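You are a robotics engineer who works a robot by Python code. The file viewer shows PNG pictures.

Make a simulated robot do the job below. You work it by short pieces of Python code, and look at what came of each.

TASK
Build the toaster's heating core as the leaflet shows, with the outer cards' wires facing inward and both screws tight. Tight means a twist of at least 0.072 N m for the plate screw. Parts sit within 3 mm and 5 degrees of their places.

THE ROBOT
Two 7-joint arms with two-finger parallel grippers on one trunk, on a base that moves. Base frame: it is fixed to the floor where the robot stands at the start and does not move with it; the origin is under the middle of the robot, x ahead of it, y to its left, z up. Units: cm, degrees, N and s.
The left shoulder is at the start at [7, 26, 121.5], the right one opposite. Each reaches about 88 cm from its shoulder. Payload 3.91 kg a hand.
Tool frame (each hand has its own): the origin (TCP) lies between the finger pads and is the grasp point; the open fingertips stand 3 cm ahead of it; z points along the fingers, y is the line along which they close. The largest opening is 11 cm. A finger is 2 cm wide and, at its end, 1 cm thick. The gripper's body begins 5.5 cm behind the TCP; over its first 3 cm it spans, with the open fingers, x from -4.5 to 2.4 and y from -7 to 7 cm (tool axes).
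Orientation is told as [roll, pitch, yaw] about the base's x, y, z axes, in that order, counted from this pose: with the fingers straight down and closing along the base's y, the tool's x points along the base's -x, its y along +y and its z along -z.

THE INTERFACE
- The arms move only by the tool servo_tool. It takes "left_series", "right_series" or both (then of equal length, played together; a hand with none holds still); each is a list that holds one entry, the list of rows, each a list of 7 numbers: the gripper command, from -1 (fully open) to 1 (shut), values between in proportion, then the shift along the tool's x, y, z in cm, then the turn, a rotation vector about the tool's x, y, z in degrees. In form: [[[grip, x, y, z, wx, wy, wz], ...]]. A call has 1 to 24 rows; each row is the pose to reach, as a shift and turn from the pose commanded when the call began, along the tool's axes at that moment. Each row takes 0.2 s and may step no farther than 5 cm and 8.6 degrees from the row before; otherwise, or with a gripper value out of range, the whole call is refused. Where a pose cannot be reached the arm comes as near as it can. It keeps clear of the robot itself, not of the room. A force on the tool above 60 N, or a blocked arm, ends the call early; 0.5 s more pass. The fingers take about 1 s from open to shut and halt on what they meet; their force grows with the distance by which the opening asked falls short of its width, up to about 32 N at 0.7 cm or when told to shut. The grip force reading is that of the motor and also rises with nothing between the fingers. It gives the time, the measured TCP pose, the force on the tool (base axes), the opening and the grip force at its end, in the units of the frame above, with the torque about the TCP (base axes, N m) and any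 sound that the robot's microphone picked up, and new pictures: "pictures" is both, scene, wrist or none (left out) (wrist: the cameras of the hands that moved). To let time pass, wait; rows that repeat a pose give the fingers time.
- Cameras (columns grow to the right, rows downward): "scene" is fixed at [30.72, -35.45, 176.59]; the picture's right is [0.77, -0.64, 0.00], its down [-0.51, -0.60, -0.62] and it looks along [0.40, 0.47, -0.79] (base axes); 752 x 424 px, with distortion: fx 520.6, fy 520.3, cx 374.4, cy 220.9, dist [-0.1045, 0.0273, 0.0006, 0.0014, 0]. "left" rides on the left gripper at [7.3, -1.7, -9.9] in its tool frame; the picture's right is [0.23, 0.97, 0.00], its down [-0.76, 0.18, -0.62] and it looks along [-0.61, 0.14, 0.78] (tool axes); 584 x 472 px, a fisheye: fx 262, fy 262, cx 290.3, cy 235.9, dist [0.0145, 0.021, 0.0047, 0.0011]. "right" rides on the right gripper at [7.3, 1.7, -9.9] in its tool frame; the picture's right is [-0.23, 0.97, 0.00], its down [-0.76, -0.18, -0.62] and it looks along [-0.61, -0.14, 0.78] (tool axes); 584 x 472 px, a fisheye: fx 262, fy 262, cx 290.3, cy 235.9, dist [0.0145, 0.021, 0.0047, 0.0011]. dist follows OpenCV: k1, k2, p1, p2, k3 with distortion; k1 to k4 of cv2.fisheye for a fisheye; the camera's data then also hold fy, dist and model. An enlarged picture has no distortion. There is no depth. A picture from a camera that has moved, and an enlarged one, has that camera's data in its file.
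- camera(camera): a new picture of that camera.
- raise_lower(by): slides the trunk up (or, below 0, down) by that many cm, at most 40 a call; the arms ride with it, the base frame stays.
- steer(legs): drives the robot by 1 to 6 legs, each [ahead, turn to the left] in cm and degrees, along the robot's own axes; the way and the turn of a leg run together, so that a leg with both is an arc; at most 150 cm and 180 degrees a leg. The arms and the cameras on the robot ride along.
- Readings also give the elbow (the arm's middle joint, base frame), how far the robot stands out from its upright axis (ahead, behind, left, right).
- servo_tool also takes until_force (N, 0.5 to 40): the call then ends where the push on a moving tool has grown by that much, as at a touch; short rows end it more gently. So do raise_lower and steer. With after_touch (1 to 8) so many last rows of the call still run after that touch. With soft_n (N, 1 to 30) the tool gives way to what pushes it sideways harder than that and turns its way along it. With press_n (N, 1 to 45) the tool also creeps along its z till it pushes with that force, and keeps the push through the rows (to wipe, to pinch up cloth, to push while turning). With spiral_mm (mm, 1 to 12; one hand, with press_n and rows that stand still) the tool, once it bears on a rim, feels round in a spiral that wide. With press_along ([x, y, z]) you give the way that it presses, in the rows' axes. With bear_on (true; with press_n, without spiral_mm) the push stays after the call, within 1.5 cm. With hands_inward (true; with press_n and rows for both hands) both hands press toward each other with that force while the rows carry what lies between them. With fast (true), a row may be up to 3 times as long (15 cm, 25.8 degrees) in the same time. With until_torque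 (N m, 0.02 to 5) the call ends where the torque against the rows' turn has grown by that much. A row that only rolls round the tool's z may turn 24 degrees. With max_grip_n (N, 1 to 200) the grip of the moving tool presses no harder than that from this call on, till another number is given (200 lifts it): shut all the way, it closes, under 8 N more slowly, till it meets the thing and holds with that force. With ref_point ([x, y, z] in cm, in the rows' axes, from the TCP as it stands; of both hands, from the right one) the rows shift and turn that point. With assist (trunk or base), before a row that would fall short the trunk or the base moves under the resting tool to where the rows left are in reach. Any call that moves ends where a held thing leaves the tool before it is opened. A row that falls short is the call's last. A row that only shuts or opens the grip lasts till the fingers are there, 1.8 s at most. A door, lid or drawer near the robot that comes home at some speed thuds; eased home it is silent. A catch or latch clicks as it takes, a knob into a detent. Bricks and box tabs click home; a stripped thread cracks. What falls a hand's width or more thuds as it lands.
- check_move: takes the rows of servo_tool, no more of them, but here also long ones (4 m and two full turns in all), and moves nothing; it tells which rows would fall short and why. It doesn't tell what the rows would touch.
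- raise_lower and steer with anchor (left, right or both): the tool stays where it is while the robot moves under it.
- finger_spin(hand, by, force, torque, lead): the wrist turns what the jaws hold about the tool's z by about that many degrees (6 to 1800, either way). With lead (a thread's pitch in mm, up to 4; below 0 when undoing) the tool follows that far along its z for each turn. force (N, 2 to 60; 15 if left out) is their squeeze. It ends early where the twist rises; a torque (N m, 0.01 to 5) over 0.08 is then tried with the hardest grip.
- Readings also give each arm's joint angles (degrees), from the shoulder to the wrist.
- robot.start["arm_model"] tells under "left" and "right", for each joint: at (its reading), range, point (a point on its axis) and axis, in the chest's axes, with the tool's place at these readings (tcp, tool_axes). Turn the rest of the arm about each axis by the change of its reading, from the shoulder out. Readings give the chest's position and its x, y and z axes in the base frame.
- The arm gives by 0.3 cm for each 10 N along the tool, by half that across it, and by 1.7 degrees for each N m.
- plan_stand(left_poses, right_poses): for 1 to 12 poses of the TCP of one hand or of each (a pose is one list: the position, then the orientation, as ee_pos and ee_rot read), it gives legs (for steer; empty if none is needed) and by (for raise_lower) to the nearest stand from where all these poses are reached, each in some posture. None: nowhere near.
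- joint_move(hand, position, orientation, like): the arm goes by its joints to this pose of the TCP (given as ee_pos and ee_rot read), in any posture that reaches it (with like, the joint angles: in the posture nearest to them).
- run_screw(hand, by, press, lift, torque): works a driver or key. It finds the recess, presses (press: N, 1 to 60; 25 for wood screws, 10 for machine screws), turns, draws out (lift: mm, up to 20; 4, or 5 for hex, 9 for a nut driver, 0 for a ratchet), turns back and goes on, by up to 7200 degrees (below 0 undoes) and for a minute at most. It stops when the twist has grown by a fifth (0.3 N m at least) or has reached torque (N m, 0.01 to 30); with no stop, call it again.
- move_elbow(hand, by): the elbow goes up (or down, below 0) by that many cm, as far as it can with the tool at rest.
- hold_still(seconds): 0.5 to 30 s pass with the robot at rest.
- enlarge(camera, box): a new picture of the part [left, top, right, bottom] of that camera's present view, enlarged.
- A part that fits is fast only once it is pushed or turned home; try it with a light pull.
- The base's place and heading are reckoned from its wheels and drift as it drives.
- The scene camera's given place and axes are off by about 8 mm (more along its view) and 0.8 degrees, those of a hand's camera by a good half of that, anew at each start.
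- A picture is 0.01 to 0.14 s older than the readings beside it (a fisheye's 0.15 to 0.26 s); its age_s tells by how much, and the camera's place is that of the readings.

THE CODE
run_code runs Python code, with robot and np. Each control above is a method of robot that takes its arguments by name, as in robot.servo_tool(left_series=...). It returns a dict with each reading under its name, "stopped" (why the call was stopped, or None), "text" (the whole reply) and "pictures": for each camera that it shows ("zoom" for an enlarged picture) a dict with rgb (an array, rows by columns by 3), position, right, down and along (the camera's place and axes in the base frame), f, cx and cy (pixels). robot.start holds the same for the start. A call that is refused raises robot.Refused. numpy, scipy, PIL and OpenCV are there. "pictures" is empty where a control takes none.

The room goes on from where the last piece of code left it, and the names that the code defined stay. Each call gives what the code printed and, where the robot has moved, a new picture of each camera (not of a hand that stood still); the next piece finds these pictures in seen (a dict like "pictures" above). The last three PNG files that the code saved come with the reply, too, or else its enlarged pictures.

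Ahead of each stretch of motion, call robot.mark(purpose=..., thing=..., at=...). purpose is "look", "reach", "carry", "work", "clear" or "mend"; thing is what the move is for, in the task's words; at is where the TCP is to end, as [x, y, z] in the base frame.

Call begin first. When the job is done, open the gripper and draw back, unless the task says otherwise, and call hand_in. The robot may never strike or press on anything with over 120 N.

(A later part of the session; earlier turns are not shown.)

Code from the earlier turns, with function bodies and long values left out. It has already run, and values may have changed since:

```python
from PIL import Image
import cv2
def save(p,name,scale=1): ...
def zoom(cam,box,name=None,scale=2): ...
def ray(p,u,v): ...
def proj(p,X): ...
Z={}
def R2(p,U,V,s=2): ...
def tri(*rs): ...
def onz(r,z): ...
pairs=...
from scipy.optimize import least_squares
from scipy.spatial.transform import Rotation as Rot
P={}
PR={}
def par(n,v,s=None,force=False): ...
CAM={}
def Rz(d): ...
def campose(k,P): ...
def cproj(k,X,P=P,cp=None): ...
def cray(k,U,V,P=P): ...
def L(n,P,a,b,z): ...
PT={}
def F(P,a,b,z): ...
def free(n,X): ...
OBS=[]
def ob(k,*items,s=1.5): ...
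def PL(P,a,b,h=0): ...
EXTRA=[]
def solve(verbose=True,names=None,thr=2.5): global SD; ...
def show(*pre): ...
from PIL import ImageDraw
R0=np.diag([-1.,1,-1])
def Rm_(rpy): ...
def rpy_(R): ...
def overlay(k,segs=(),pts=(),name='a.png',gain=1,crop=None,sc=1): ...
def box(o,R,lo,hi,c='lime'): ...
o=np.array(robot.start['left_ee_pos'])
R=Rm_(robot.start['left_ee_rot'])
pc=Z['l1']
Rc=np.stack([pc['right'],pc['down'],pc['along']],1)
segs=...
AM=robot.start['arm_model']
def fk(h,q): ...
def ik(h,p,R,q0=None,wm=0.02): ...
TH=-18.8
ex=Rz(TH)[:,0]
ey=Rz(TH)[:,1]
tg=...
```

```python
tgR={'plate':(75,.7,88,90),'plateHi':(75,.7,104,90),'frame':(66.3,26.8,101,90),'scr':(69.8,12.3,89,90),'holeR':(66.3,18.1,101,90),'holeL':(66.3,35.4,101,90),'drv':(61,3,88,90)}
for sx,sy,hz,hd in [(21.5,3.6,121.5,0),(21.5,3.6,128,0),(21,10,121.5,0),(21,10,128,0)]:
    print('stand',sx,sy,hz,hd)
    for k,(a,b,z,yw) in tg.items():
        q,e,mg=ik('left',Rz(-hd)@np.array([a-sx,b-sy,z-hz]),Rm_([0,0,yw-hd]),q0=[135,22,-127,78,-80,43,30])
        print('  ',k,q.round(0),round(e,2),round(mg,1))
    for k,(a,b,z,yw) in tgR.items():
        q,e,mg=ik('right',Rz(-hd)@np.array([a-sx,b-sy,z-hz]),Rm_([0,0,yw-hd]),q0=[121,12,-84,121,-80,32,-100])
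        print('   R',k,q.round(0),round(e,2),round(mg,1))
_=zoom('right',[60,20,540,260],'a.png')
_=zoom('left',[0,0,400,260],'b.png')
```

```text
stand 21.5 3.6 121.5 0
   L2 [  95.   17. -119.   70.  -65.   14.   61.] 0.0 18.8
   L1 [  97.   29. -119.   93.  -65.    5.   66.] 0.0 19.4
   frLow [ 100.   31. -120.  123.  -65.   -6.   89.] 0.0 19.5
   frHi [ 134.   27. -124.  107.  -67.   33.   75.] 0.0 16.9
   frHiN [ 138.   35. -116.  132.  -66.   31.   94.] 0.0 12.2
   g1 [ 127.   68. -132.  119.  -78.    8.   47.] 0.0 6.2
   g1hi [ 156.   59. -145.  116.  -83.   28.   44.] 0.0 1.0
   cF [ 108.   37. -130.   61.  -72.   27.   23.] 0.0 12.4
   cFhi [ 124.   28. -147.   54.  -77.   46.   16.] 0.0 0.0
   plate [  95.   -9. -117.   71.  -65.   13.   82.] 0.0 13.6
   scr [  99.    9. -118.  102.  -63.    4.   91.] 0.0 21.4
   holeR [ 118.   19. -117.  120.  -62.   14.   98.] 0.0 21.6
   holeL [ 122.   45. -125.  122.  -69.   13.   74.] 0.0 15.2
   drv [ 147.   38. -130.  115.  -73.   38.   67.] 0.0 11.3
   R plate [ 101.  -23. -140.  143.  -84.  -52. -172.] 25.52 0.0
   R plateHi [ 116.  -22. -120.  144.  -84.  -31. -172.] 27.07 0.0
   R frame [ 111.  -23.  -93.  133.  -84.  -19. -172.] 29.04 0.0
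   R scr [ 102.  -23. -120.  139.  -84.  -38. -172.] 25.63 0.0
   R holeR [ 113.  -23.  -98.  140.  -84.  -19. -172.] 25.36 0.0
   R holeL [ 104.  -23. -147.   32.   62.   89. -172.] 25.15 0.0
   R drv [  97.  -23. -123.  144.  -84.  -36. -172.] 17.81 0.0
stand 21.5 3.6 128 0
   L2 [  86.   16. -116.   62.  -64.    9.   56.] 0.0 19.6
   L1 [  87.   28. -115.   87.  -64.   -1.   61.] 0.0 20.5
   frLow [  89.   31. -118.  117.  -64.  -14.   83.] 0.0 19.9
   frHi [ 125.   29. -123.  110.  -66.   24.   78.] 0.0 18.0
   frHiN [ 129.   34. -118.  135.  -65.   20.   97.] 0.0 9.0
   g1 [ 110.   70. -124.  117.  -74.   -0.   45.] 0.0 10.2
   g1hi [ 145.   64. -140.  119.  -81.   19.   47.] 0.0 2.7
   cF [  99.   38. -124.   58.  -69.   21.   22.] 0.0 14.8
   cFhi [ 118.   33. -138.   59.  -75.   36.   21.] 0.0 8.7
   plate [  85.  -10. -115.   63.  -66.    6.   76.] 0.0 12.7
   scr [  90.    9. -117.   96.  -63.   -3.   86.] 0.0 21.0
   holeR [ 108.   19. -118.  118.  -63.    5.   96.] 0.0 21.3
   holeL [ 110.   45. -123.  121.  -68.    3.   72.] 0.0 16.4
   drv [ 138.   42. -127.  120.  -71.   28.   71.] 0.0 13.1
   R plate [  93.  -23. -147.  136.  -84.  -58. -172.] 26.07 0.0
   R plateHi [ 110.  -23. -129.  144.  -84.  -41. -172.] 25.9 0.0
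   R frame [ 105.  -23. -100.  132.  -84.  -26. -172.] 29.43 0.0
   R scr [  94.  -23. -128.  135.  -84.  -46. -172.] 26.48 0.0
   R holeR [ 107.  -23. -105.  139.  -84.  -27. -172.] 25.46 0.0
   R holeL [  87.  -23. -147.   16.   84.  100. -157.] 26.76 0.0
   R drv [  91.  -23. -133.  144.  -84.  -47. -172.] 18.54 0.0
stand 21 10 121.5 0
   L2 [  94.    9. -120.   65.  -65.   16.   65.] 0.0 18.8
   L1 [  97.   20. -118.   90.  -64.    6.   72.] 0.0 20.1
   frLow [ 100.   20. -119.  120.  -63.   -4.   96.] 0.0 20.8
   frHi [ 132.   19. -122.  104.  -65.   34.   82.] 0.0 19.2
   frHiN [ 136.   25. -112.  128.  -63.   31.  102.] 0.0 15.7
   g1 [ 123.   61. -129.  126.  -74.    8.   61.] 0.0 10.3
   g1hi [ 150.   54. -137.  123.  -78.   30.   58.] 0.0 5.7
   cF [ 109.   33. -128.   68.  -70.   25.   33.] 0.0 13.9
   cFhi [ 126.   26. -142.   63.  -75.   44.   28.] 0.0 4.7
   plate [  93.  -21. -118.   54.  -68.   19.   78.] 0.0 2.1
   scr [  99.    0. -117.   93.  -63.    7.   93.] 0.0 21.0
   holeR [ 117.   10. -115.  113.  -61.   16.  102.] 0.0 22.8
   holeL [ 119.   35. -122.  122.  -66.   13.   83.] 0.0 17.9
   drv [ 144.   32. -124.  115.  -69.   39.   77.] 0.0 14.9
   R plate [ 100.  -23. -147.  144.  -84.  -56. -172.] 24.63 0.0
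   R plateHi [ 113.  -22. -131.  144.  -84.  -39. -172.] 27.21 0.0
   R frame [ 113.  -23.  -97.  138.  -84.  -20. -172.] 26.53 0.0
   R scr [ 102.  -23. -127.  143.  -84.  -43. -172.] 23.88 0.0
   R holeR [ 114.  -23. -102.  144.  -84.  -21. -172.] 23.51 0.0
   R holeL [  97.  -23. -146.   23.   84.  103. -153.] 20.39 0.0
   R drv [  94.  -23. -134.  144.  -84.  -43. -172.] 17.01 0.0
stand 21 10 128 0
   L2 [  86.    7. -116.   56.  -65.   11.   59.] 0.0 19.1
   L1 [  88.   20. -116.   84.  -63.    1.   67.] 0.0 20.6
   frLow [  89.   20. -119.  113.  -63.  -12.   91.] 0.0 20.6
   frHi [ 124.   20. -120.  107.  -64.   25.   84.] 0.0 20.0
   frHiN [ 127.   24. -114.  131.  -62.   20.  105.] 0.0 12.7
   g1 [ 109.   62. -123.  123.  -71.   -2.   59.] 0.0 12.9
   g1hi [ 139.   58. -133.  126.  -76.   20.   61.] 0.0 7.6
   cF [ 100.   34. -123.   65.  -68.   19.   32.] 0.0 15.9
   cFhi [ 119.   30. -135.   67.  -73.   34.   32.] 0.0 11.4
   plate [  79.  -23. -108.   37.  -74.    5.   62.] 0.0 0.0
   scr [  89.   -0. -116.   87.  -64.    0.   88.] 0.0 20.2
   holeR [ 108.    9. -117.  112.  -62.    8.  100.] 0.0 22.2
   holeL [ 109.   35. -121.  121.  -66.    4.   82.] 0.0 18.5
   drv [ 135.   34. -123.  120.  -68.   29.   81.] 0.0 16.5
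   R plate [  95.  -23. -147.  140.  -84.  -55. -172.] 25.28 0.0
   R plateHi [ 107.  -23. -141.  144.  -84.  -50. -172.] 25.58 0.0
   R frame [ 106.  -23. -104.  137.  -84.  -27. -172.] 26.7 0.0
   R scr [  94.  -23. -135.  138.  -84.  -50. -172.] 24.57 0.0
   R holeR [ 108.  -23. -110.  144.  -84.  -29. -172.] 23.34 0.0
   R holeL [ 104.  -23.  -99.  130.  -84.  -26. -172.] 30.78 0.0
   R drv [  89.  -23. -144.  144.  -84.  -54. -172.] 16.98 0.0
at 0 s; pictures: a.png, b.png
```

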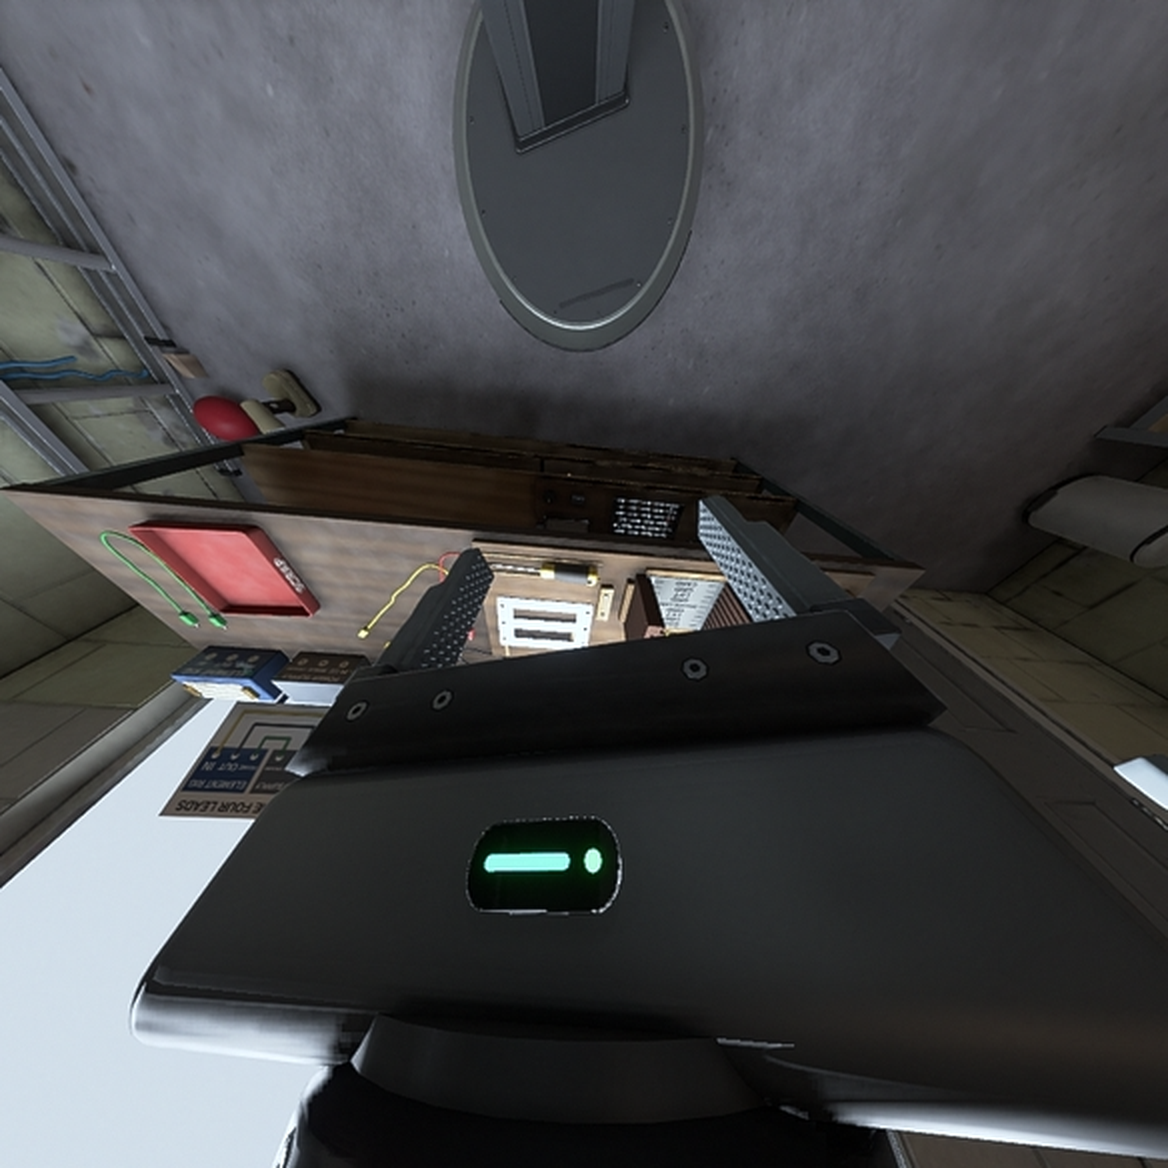

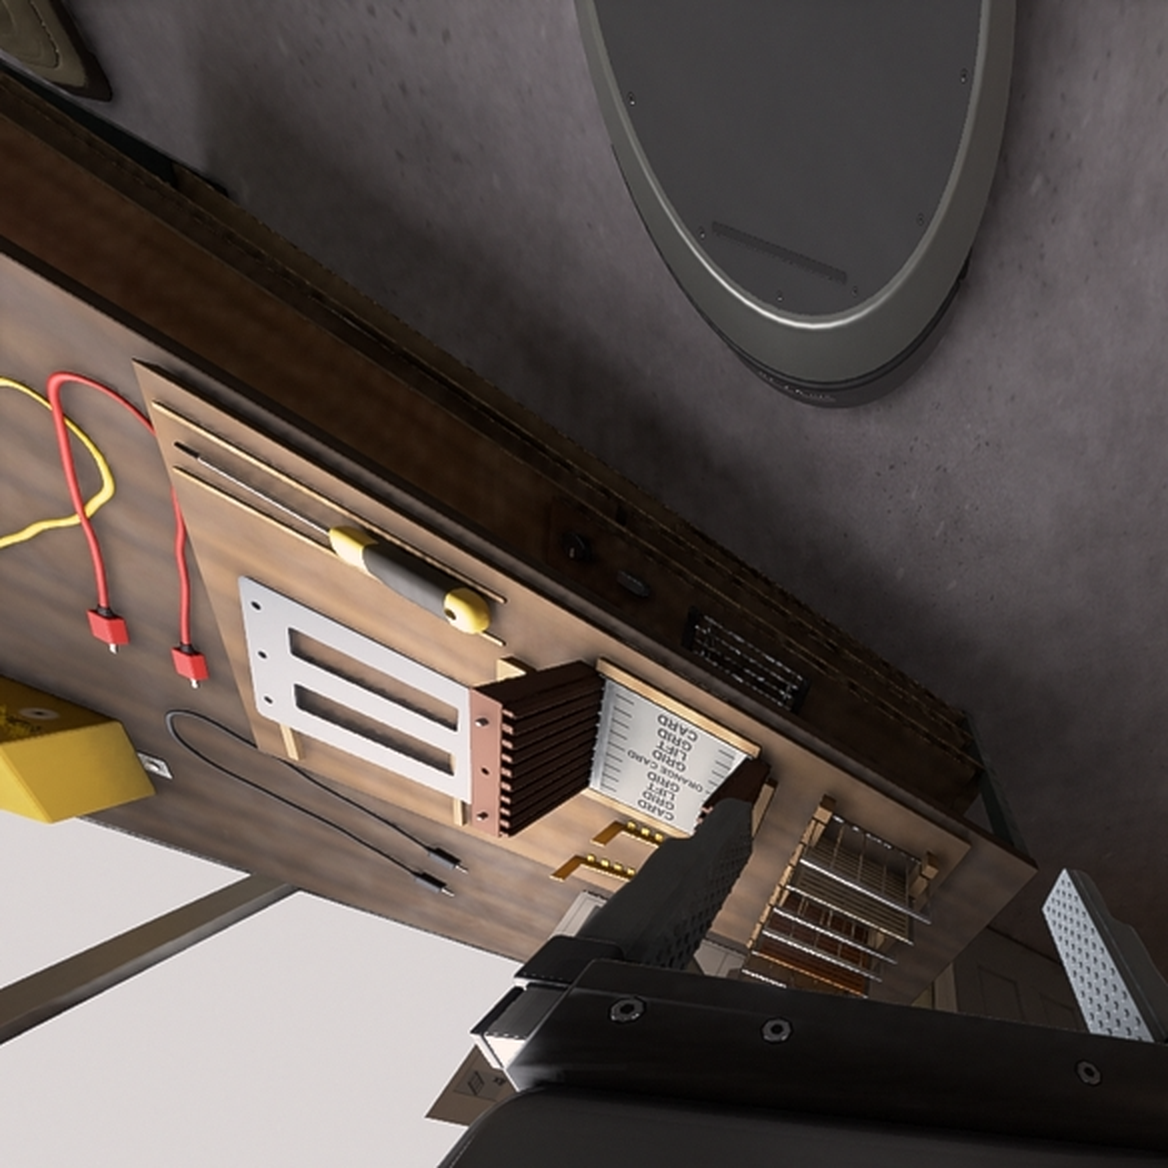

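```python
from scipy.spatial.transform import Slerp
LAST={k:v for k,v in robot.start.items()}
GR={'left':-1.,'right':-1.}
def upd(r):
    for k,v in r.items():
        if k not in('pictures',): LAST[k]=v
    return r
def pose(h): return np.array(LAST[h+'_ee_pos'],float),Rm_(LAST[h+'_ee_rot'])
def gw(w): return float(np.clip(1-2*w/11.,-1,1))
def rel(p0,R0_,p,R,g): return [float(g)]+list(map(float,R0_.T@(np.array(p)-p0)))+list(map(float,np.degrees(Rot.from_matrix(R0_.T@R).as_rotvec())))
def B(a,b,z): return a*ex+b*ey+np.array([0,0,z])
def toB(X): X=np.asarray(X);return np.array([X@ex,X@ey,X[2]])
def emu(sx,sy,dz,lst):
    p0,Ra=pose('left');rows=[];Rprev=Ra
    for a,b,z,yw in lst:
        rows.append(rel(p0,Ra,[a-sx,b-sy,z-dz],Rm_([0,0,yw]),0))
    return robot.check_move(left_series=[rows])['text']
seq=[tg[k] for k in('L2','frHi','frLow','frHi','cFhi','cF','cFhi','frHiN','g1hi','g1','g1hi','frHiN','plate','scr','holeR')]
print(emu(21.1,5.8,0,seq))
print(emu(21.1,5.8,6,seq))
```

```text
every row is in reach
every row is in reach
at 0 s; pictures: scene
```

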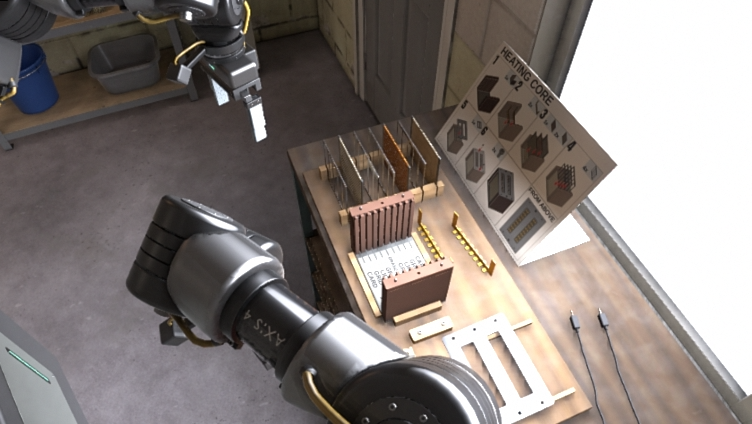

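```python
robot.mark(purpose='reach',thing='lifts',at=[84.6,7.2,121.2])
r=upd(robot.steer(legs=[[14,0],[8,-18.6]]))
print(r['text'])
```

```text
time_s: 3.0
left_ee_pos: [84.6, 8.02, 121.22]
left_ee_rot: [0.0, 0.0, -18.2]
left_contact_force: [0.6, -1.0, -0.6]
left_ft_torque: [0.01, -0.03, -0.03]
left_width: 10.99
left_grip_force: 0.0
left_joint angles: [135.0, 22.2, -127.0, 78.8, -83.7, 43.1, 135.1]
left_elbow: [66.37, 24.3, 145.84]
right_ee_pos: [56.3, -19.65, 115.22]
right_ee_rot: [0.0, 0.0, -18.2]
right_contact_force: [0.0, -0.9, 0.2]
right_ft_torque: [0.02, 0.0, -0.04]
right_width: 10.99
right_grip_force: 0.0
right_joint angles: [121.3, 12.8, -84.6, 121.0, -83.7, 32.3, -158.5]
right_elbow: [49.55, -43.15, 141.49]
trunk travel left (down, up): [-72.5, 21.5]
robot x, y, heading: [21.93, -1.47, -18.1]
stands out: [62.0, 28.4, 46.5, 38.0]
chest position: [22.08, -1.27, 121.46]
chest axes: [[0.9502, -0.3115, 0.0004], [0.3115, 0.9502, -0.0006], [-0.0002, 0.0006, 1.0]]
at 3 s; pictures: scene, right, left
```

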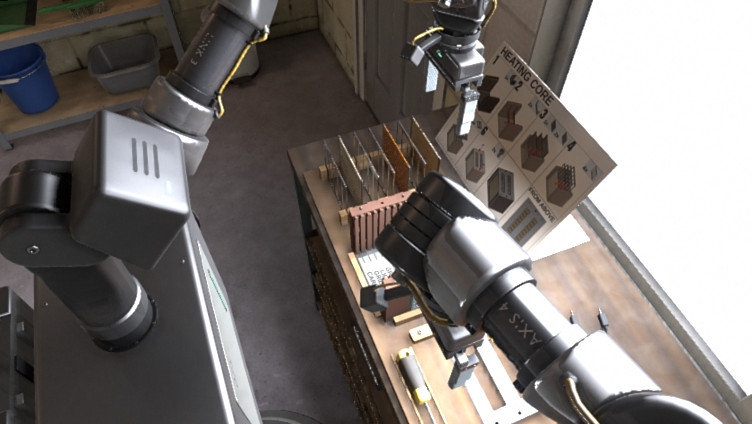

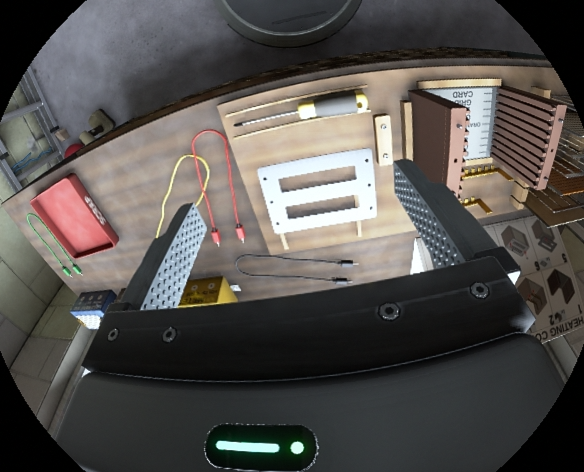

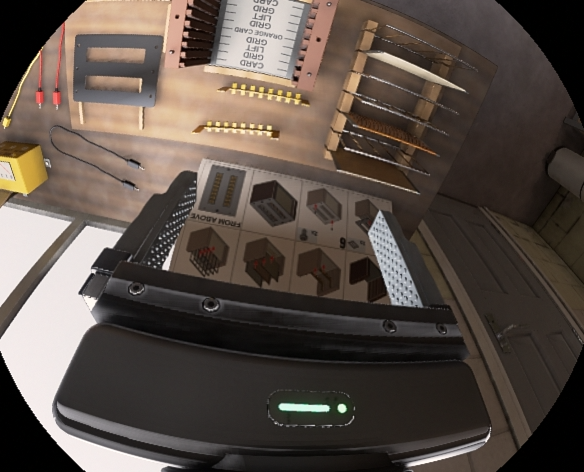

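```python
SHOT=[1];SP={}
def newshot():
    SHOT[0]+=1
RAW={}
def rawpx(cam,X):
    p=RAW[cam];c=cam
    Rm=np.stack([p['right'],p['down'],p['along']],1)
    t=p['position']+Rm@np.array([P[f'{c}_t{i}'] for i in range(3)])
    Rm=Rm@Rot.from_rotvec(np.radians([P[f'{c}_r{i}'] for i in range(3)])).as_matrix()
    d=((np.atleast_2d(X)-t)@Rm).astype(np.float64)
    K=np.array([[p['f'],0,p['cx']],[0,p.get('fy',p['f']),p['cy']],[0,0,1.]])
    if cam=='scene': uv=cv2.projectPoints(d,np.zeros(3),np.zeros(3),K,np.array(p['dist'],float))[0]
    else: uv=cv2.fisheye.projectPoints(d[None],np.zeros(3),np.zeros(3),K,np.array(p['dist'],float))[0]
    return uv.reshape(-1,2)
def look(k,cam,Xs,pad=6,name=None,gain=1):
    RAW[cam]=robot.camera(camera=cam)['pictures'][cam]
    uv=rawpx(cam,np.array(Xs,float));h,w=RAW[cam]['rgb'].shape[:2]
    lo=np.maximum(uv.min(0)-pad,0);hi=np.minimum(uv.max(0)+pad,[w,h])
    Z[k]=zoom(cam,[int(lo[0]),int(lo[1]),int(hi[0]),int(hi[1])])
    CAM[k]=(cam,SHOT[0])
    for hh in('left','right'): SP[(SHOT[0],hh)]=pose(hh)
    if name: overlay(k,name=name,gain=gain)
    return Z[k]
def pt(*ns): return [PT[n](P) for n in ns]
look('A1','left',pt('coRn','coRf','tickR-4','tickR4'),8,'a.png')
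look('A2','left',pt('coLn','coLf','tickL-4','tickL4'),8,'b.png')
look('A3','left',pt('L1toL','L1toR','L2toL','L2toR'),8,'c.png')
for k in('A1','A2','A3'): print(Z[k]['f'],Z[k]['position'],Z[k]['along'])
```

```text
942.2 [ 77.34   8.8  130.99] [ 0.62 -0.06 -0.78]
915.1 [ 77.34   8.8  130.99] [ 0.62 -0.06 -0.78]
954.5 [ 77.34   8.8  130.99] [ 0.62 -0.06 -0.78]
at 3 s; pictures: a.png, b.png, c.png
```

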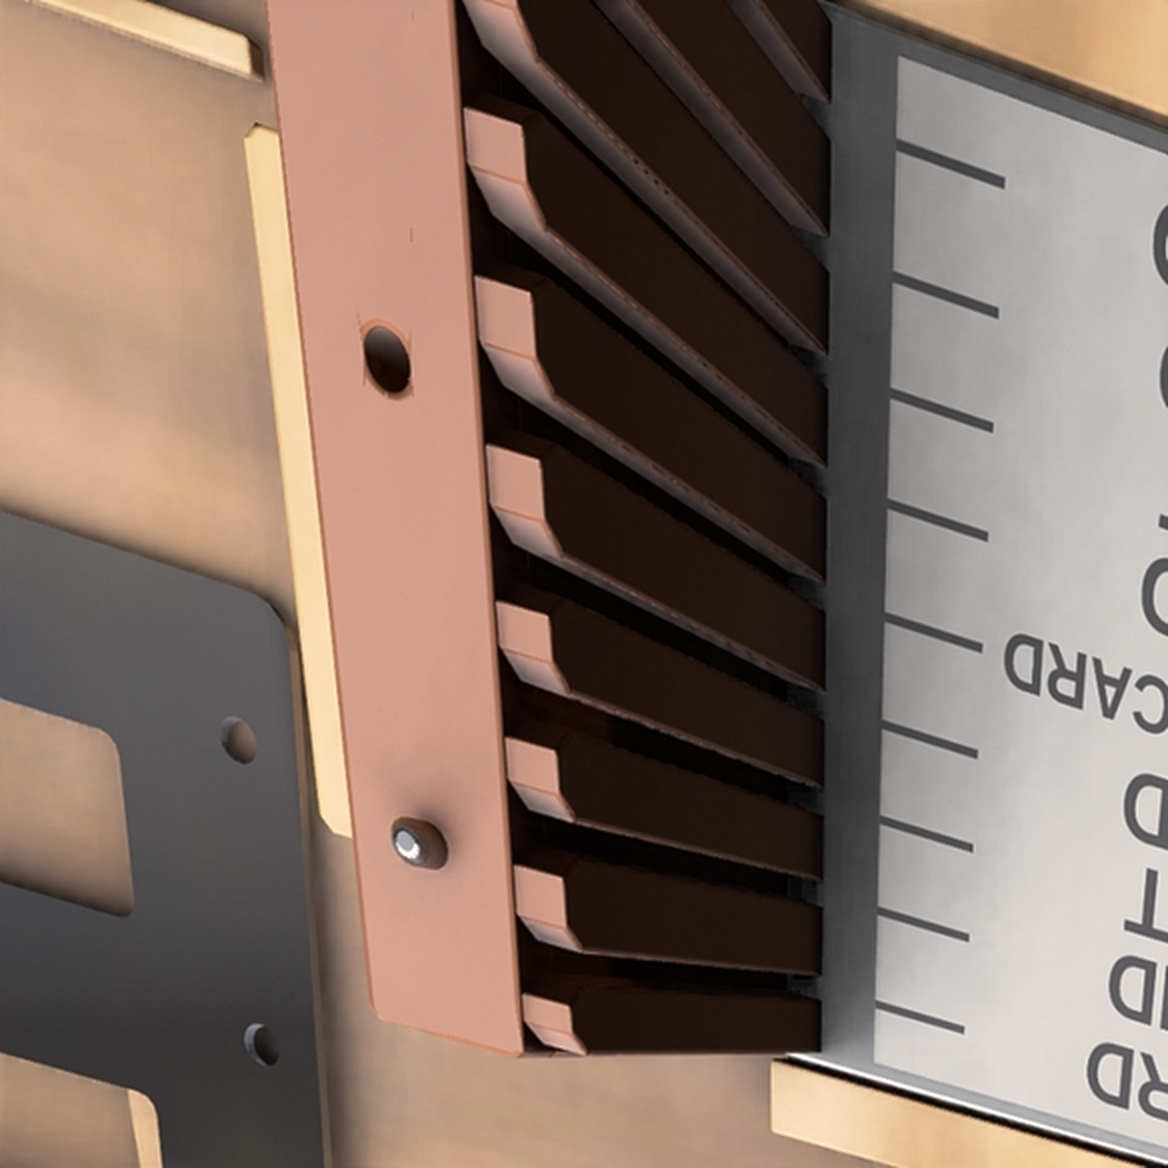

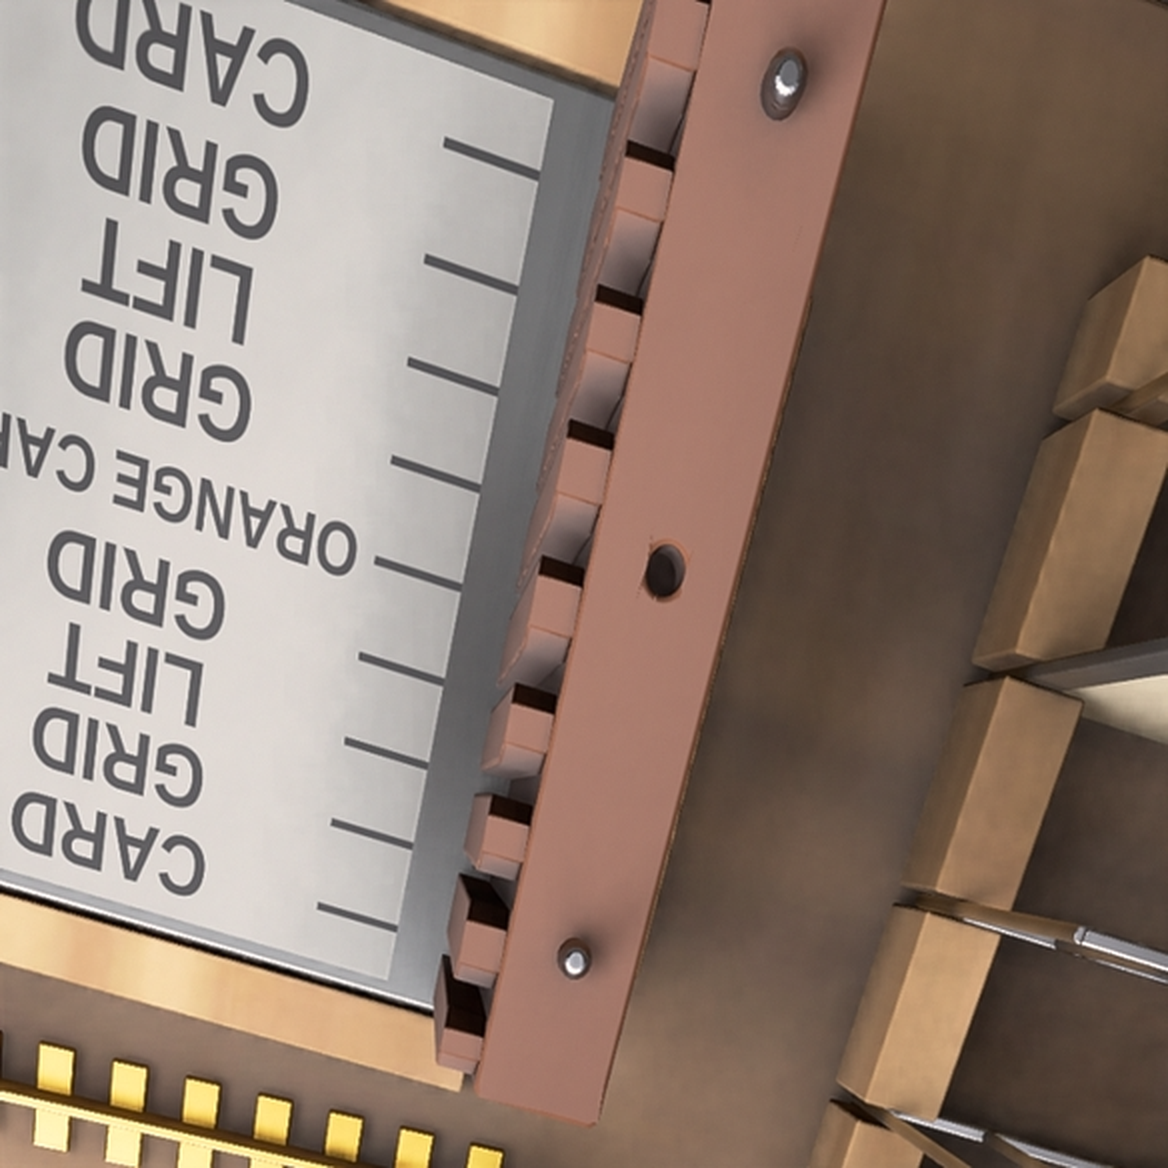

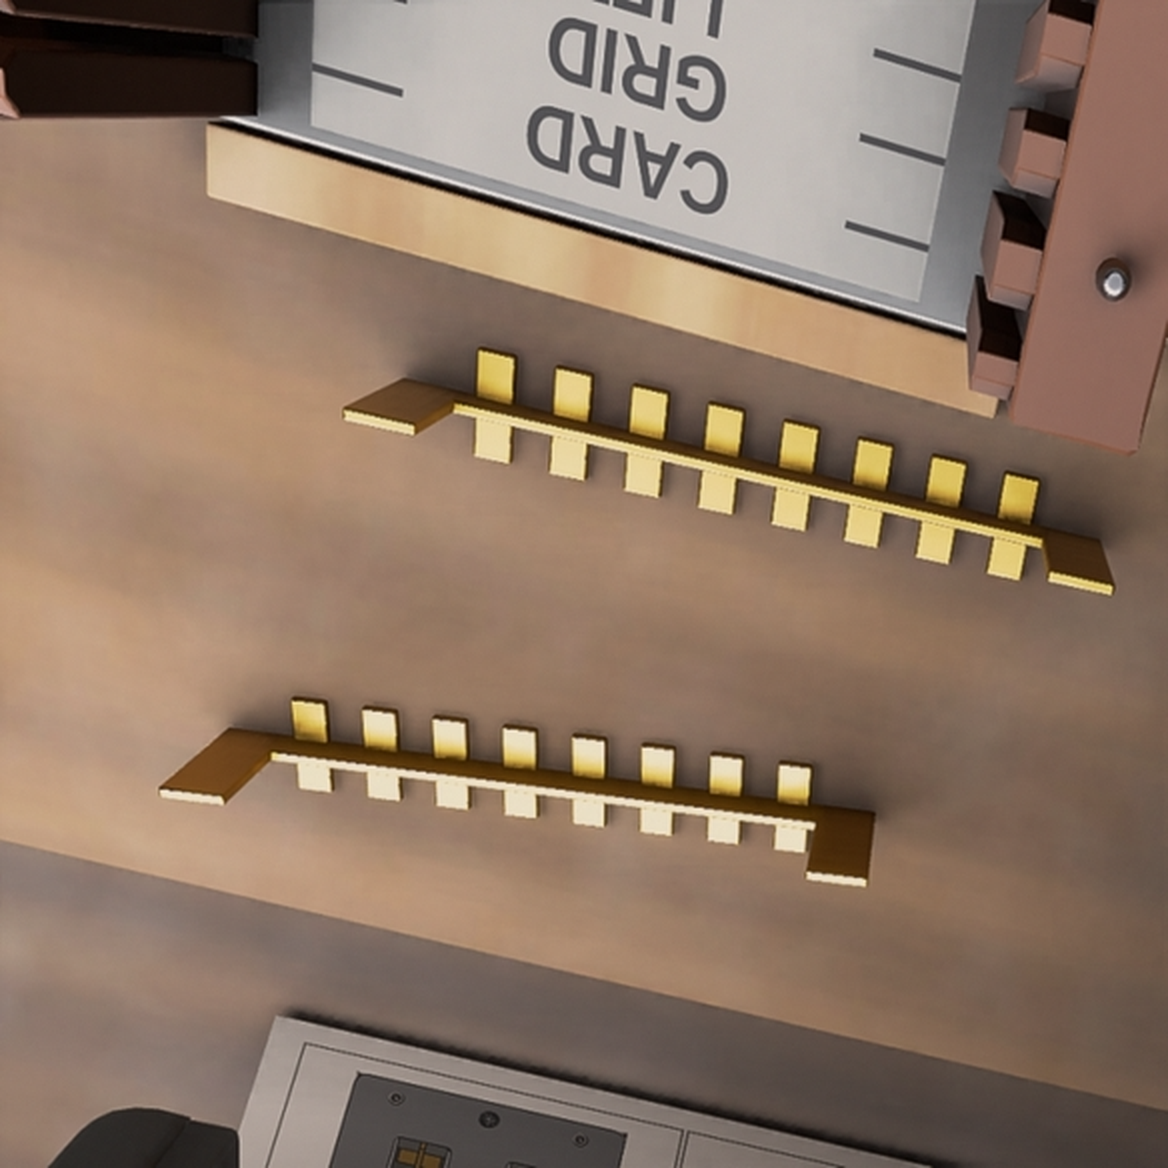

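```python
ob('A1',('holeR',387,359),('pinRf',405,843),('ciRf',524,1059),('coRf',372,1016),('tickR-4',1005,183),('tickR-3',999,312),('tickR-2',993,427),('tickR-1',988,536),('tickR0',982,647),('tickR1',977,753),('tickR2',973,848),('tickR3',969,937),('tickR4',964,1029),('phLn',239,740),('phLm',261,1044))
ob('A2',('holeL',665,571),('pinLn',789,72),('pinLf',575,962),('ciLf',471,1097),('coLf',600,1128),('tickL-4',444,142),('tickL-3',425,259),('tickL-2',408,362),('tickL-1',391,461),('tickL0',375,562),('tickL1',359,656),('tickL2',345,741),('tickL3',332,823),('tickL4',318,906))
ob('A3',('L1toR',343,413),('L1tiR',414,430),('L1inR',455,407),('L1inL',1042,543),('L1tiL',1049,576),('L1toL',1113,590),('L2toR',160,792),('L2tiR',224,800),('L2inR',272,756),('L2inL',814,826),('L2tiL',807,876),('L2toL',867,882),('L2boL',874,813),('L1boR',404,378),('L2boR',231,728))
look('A4','left',pt('g1R','g1L','g4R','oL')+[B(83.2,58,96.3),B(83.2,43,96.3)],8,'a.png',1.3)
look('A5','right',pt('phLn','phLf','phRn','phRf','scrN','scrF'),12,'b.png')
look('A6','right',pt('coRn','coRf','coLn','coLf','tickL-4'),8,'c.png')
```

```text
at 3 s; pictures: a.png, b.png, c.png
```

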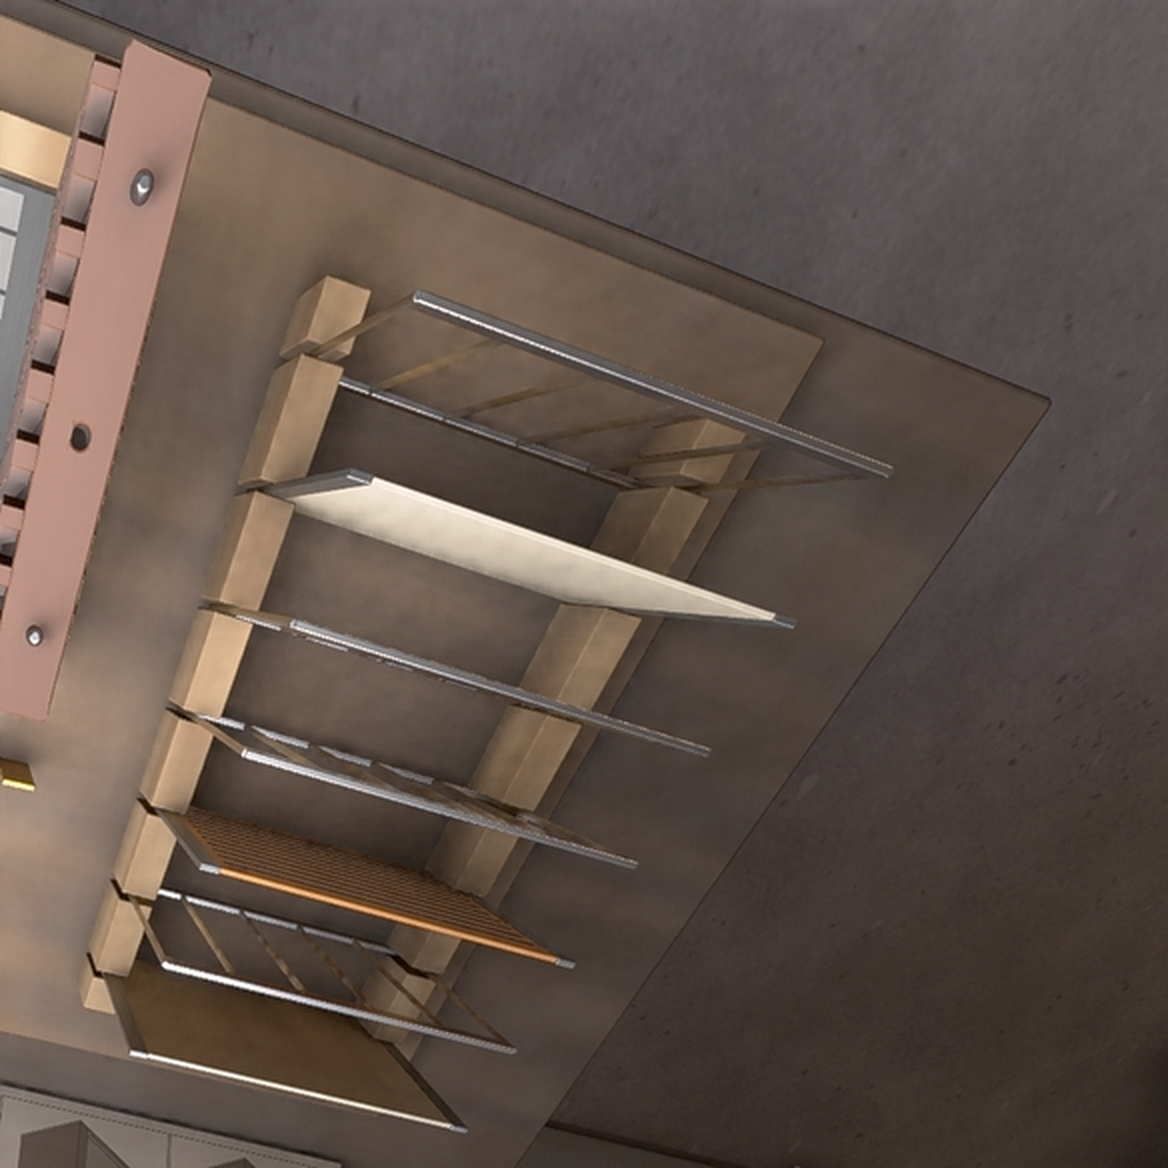

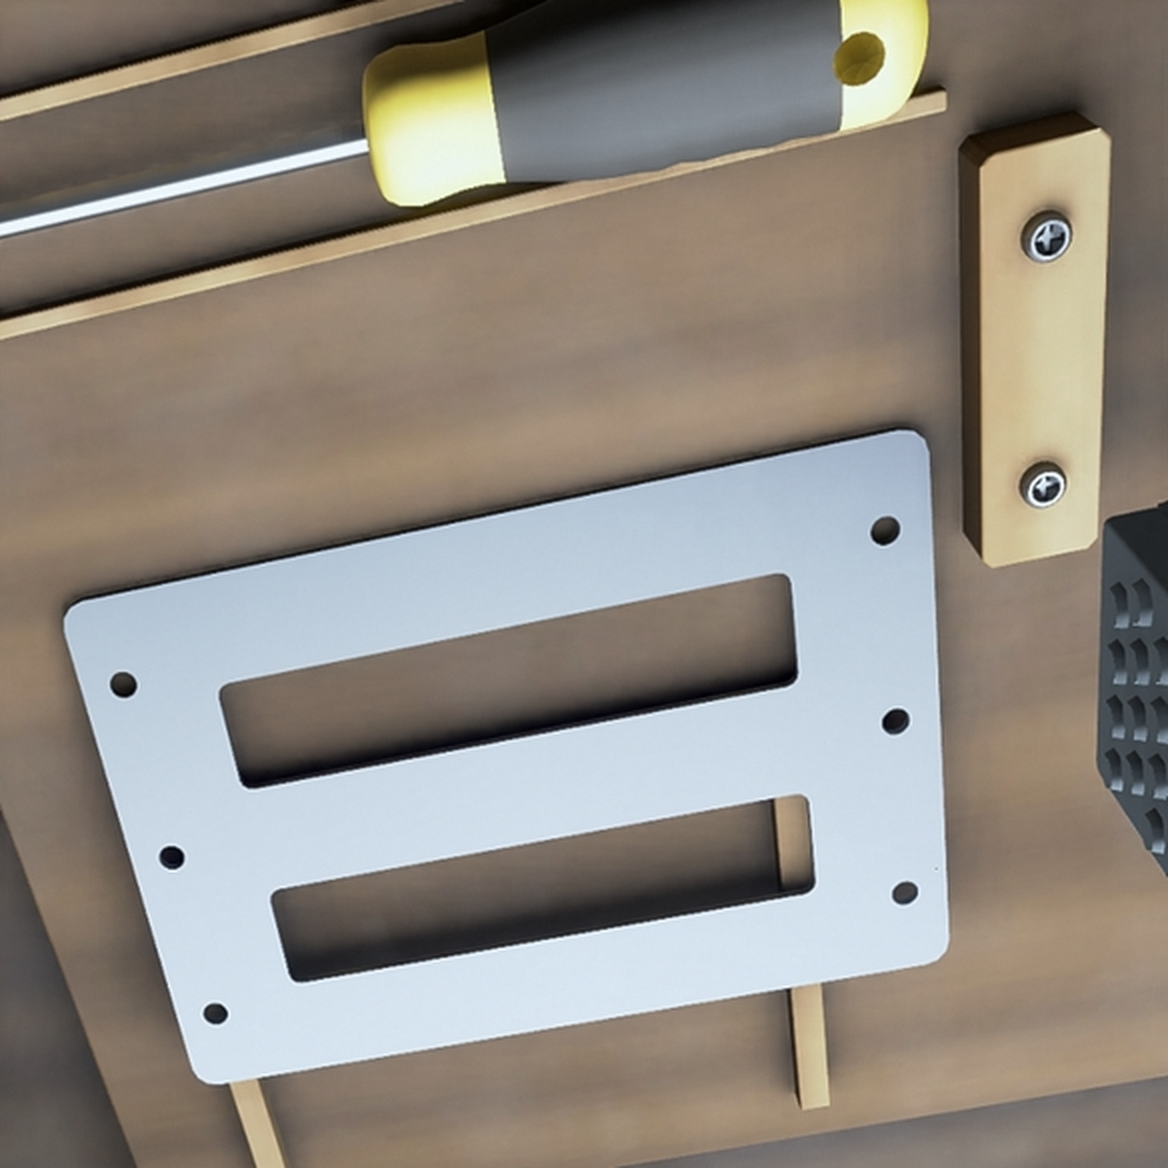

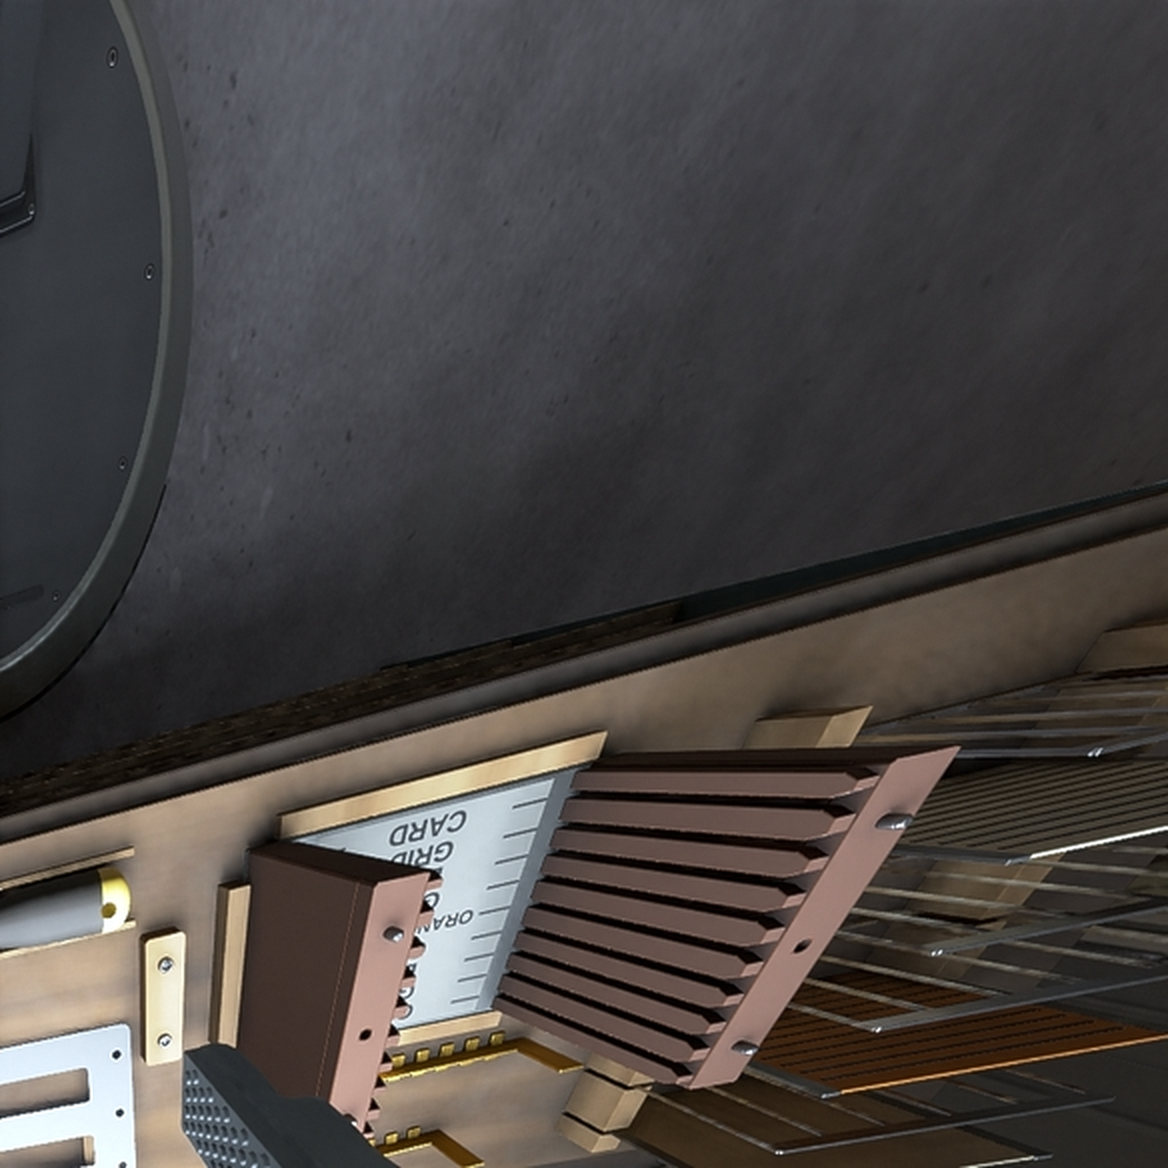

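```python
free('c2R',B(83.2,43.2,96.3));free('c2L',B(83.2,58.2,96.3));free('g4L',B(79.5,58.2,96.3))
ob('rack',('c2R',1157,358),('c2L',950,45),('g4L',845,75),s=3)
ob('A4',('g1R',416,296),('g1L',892,471),('c1R',351,472),('c1L',795,624),('g2R',293,624),('g2L',710,752),('g3R',243,753),('g3L',637,865),('oR',200,867),('oL',575,964),('g4R',163,963),('g4L',517,1050),('c2R',130,1052),('c2L',468,1130),s=2.5)
ob('A4',('holeL',81,437),('pinLf',34,636))
ob('A5',('phLn',885,530),('phLm',896,721),('phLf',905,892),('phRn',123,684),('phRm',172,857),('phRf',215,1013),('scrN',1049,240),('scrF',1045,487))
ob('A6',('holeR',365,1034),('holeL',803,946),('pinRn',400,936),('pinLn',903,825),('pinLf',754,1049),('scrN',166,965),('scrF',165,1041),('coLn',962,745),('coRn',375,883),('tickL0',479,913),('tickL-4',513,808),('tickL4',451,1002))
for n,s in(('e0x',.5),('e0y',.5),('e0r',.8)): PR[n]=(0,s)
for n in('Ax','Ay','Ar','Bx','By','Br_','Br','Dr'): P.pop(n);PR.pop(n)
solve();show()
Z['f1']=zoom('left',[355,195,425,265],'a.png');CAM['f1']=('left',1)
Z['f2']=zoom('left',[150,160,220,230]);CAM['f2']=('left',1);overlay('f2',name='b.png',gain=1.6)
```

```text
rms 0.6868417721391691
  big ('frame', 'cbRn', 540, 796, 1.5) [1.34 3.89]
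  big ('r2', 'cbRn', 248, 435, 1.5) [-2.61 -8.34]
  big ('A2', 'coLf', 600, 1128, 1.5) [-5.67  0.73]
  big ('A6', 'pinLn', 903, 825, 1.5) [ 3.1 -3.5]
scene_t0=0.78±0.34; scene_r0=-0.60±0.05; scene_t1=0.27±0.28; scene_r1=0.35±0.14; scene_t2=-0.72±0.64; scene_r2=-0.01±0.18; left_t0=0.23±0.31; left_r0=0.14±0.03; left_t1=-0.11±0.28; left_r1=0.03±0.14; left_t2=-0.75±0.45; left_r2=-0.01±0.18; right_t0=0.03±0.27; right_r0=-0.12±0.06; right_t1=-0.01±0.26; right_r1=-0.56±0.15; right_t2=0.65±0.42; right_r2=-0.04±0.18; e0x=0.20±0.24; e0y=0.04±0.18; e0r=0.26±0.04; Fx=71.91±0.36; Fy=4.25±0.28; Fr=-18.55±0.23; Zt=97.08±0.54; Zf=84.49±0.64; Zb=83.56±0.65; Bh=8.78±0.09; Ap=4.54±0.04; Hp=0.68±0.02; Bi=7.72±0.08; Bo=9.76±0.10; Aw=6.63±0.06; Bt=4.36±0.04; S1=1.41±0.02; S2=2.72±0.03; S3=4.04±0.04; S4=5.44±0.05; Px=71.82±0.36; Py=-23.65±0.31; Pr=-19.13±0.23; Pz=84.46±0.64; Pt=6.34±0.23; scrN_0=65.80±0.33; scrN_1=-9.15±0.26; scrN_2=85.42±0.64; scrF_0=70.56±0.35; scrF_1=-10.76±0.26; scrF_2=85.41±0.64; g1R_0=72.61±0.38; g1R_1=21.54±0.38; g1R_2=95.71±0.56; g1L_0=77.36±0.43; g1L_1=35.85±0.49; g1L_2=95.71±0.56; c1R_0=76.03±0.40; c1R_1=20.36±0.37; c1R_2=95.87±0.56; c1L_0=80.84±0.45; c1L_1=34.72±0.49; c1L_2=95.75±0.56; g2R_0=79.47±0.42; g2R_1=19.23±0.36; g2R_2=95.72±0.56; g2L_0=84.24±0.47; g2L_1=33.57±0.48; g2L_2=95.68±0.57; g3R_0=82.91±0.44; g3R_1=18.07±0.36; g3R_2=95.75±0.56; g3L_0=87.69±0.49; g3L_1=32.41±0.47; g3L_2=95.69±0.57; oR_0=86.34±0.46; oR_1=16.89±0.36; oR_2=95.82±0.56; oL_0=91.10±0.52; oL_1=31.25±0.47; oL_2=95.80±0.57; g4R_0=89.75±0.49; g4R_1=15.76±0.36; g4R_2=95.79±0.56; LL=7.60±0.08; LH=4.89±0.06; LW=1.33±0.02; Lb=1.25±0.05; L1x=82.55±0.42; L1y=4.17±0.29; L1r=-16.47±0.24; L2x=88.40±0.46; L2y=-1.58±0.28; L2r=-12.09±0.24; c2R_0=93.12±0.53; c2R_1=14.53±0.37; c2R_2=95.99±0.62; c2L_0=98.18±0.71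; c2L_1=29.13±0.61; c2L_2=95.51±0.82; g4L_0=94.51±0.63; g4L_1=30.09±0.59; g4L_2=95.69±0.76
at 3 s; pictures: a.png, b.png
```

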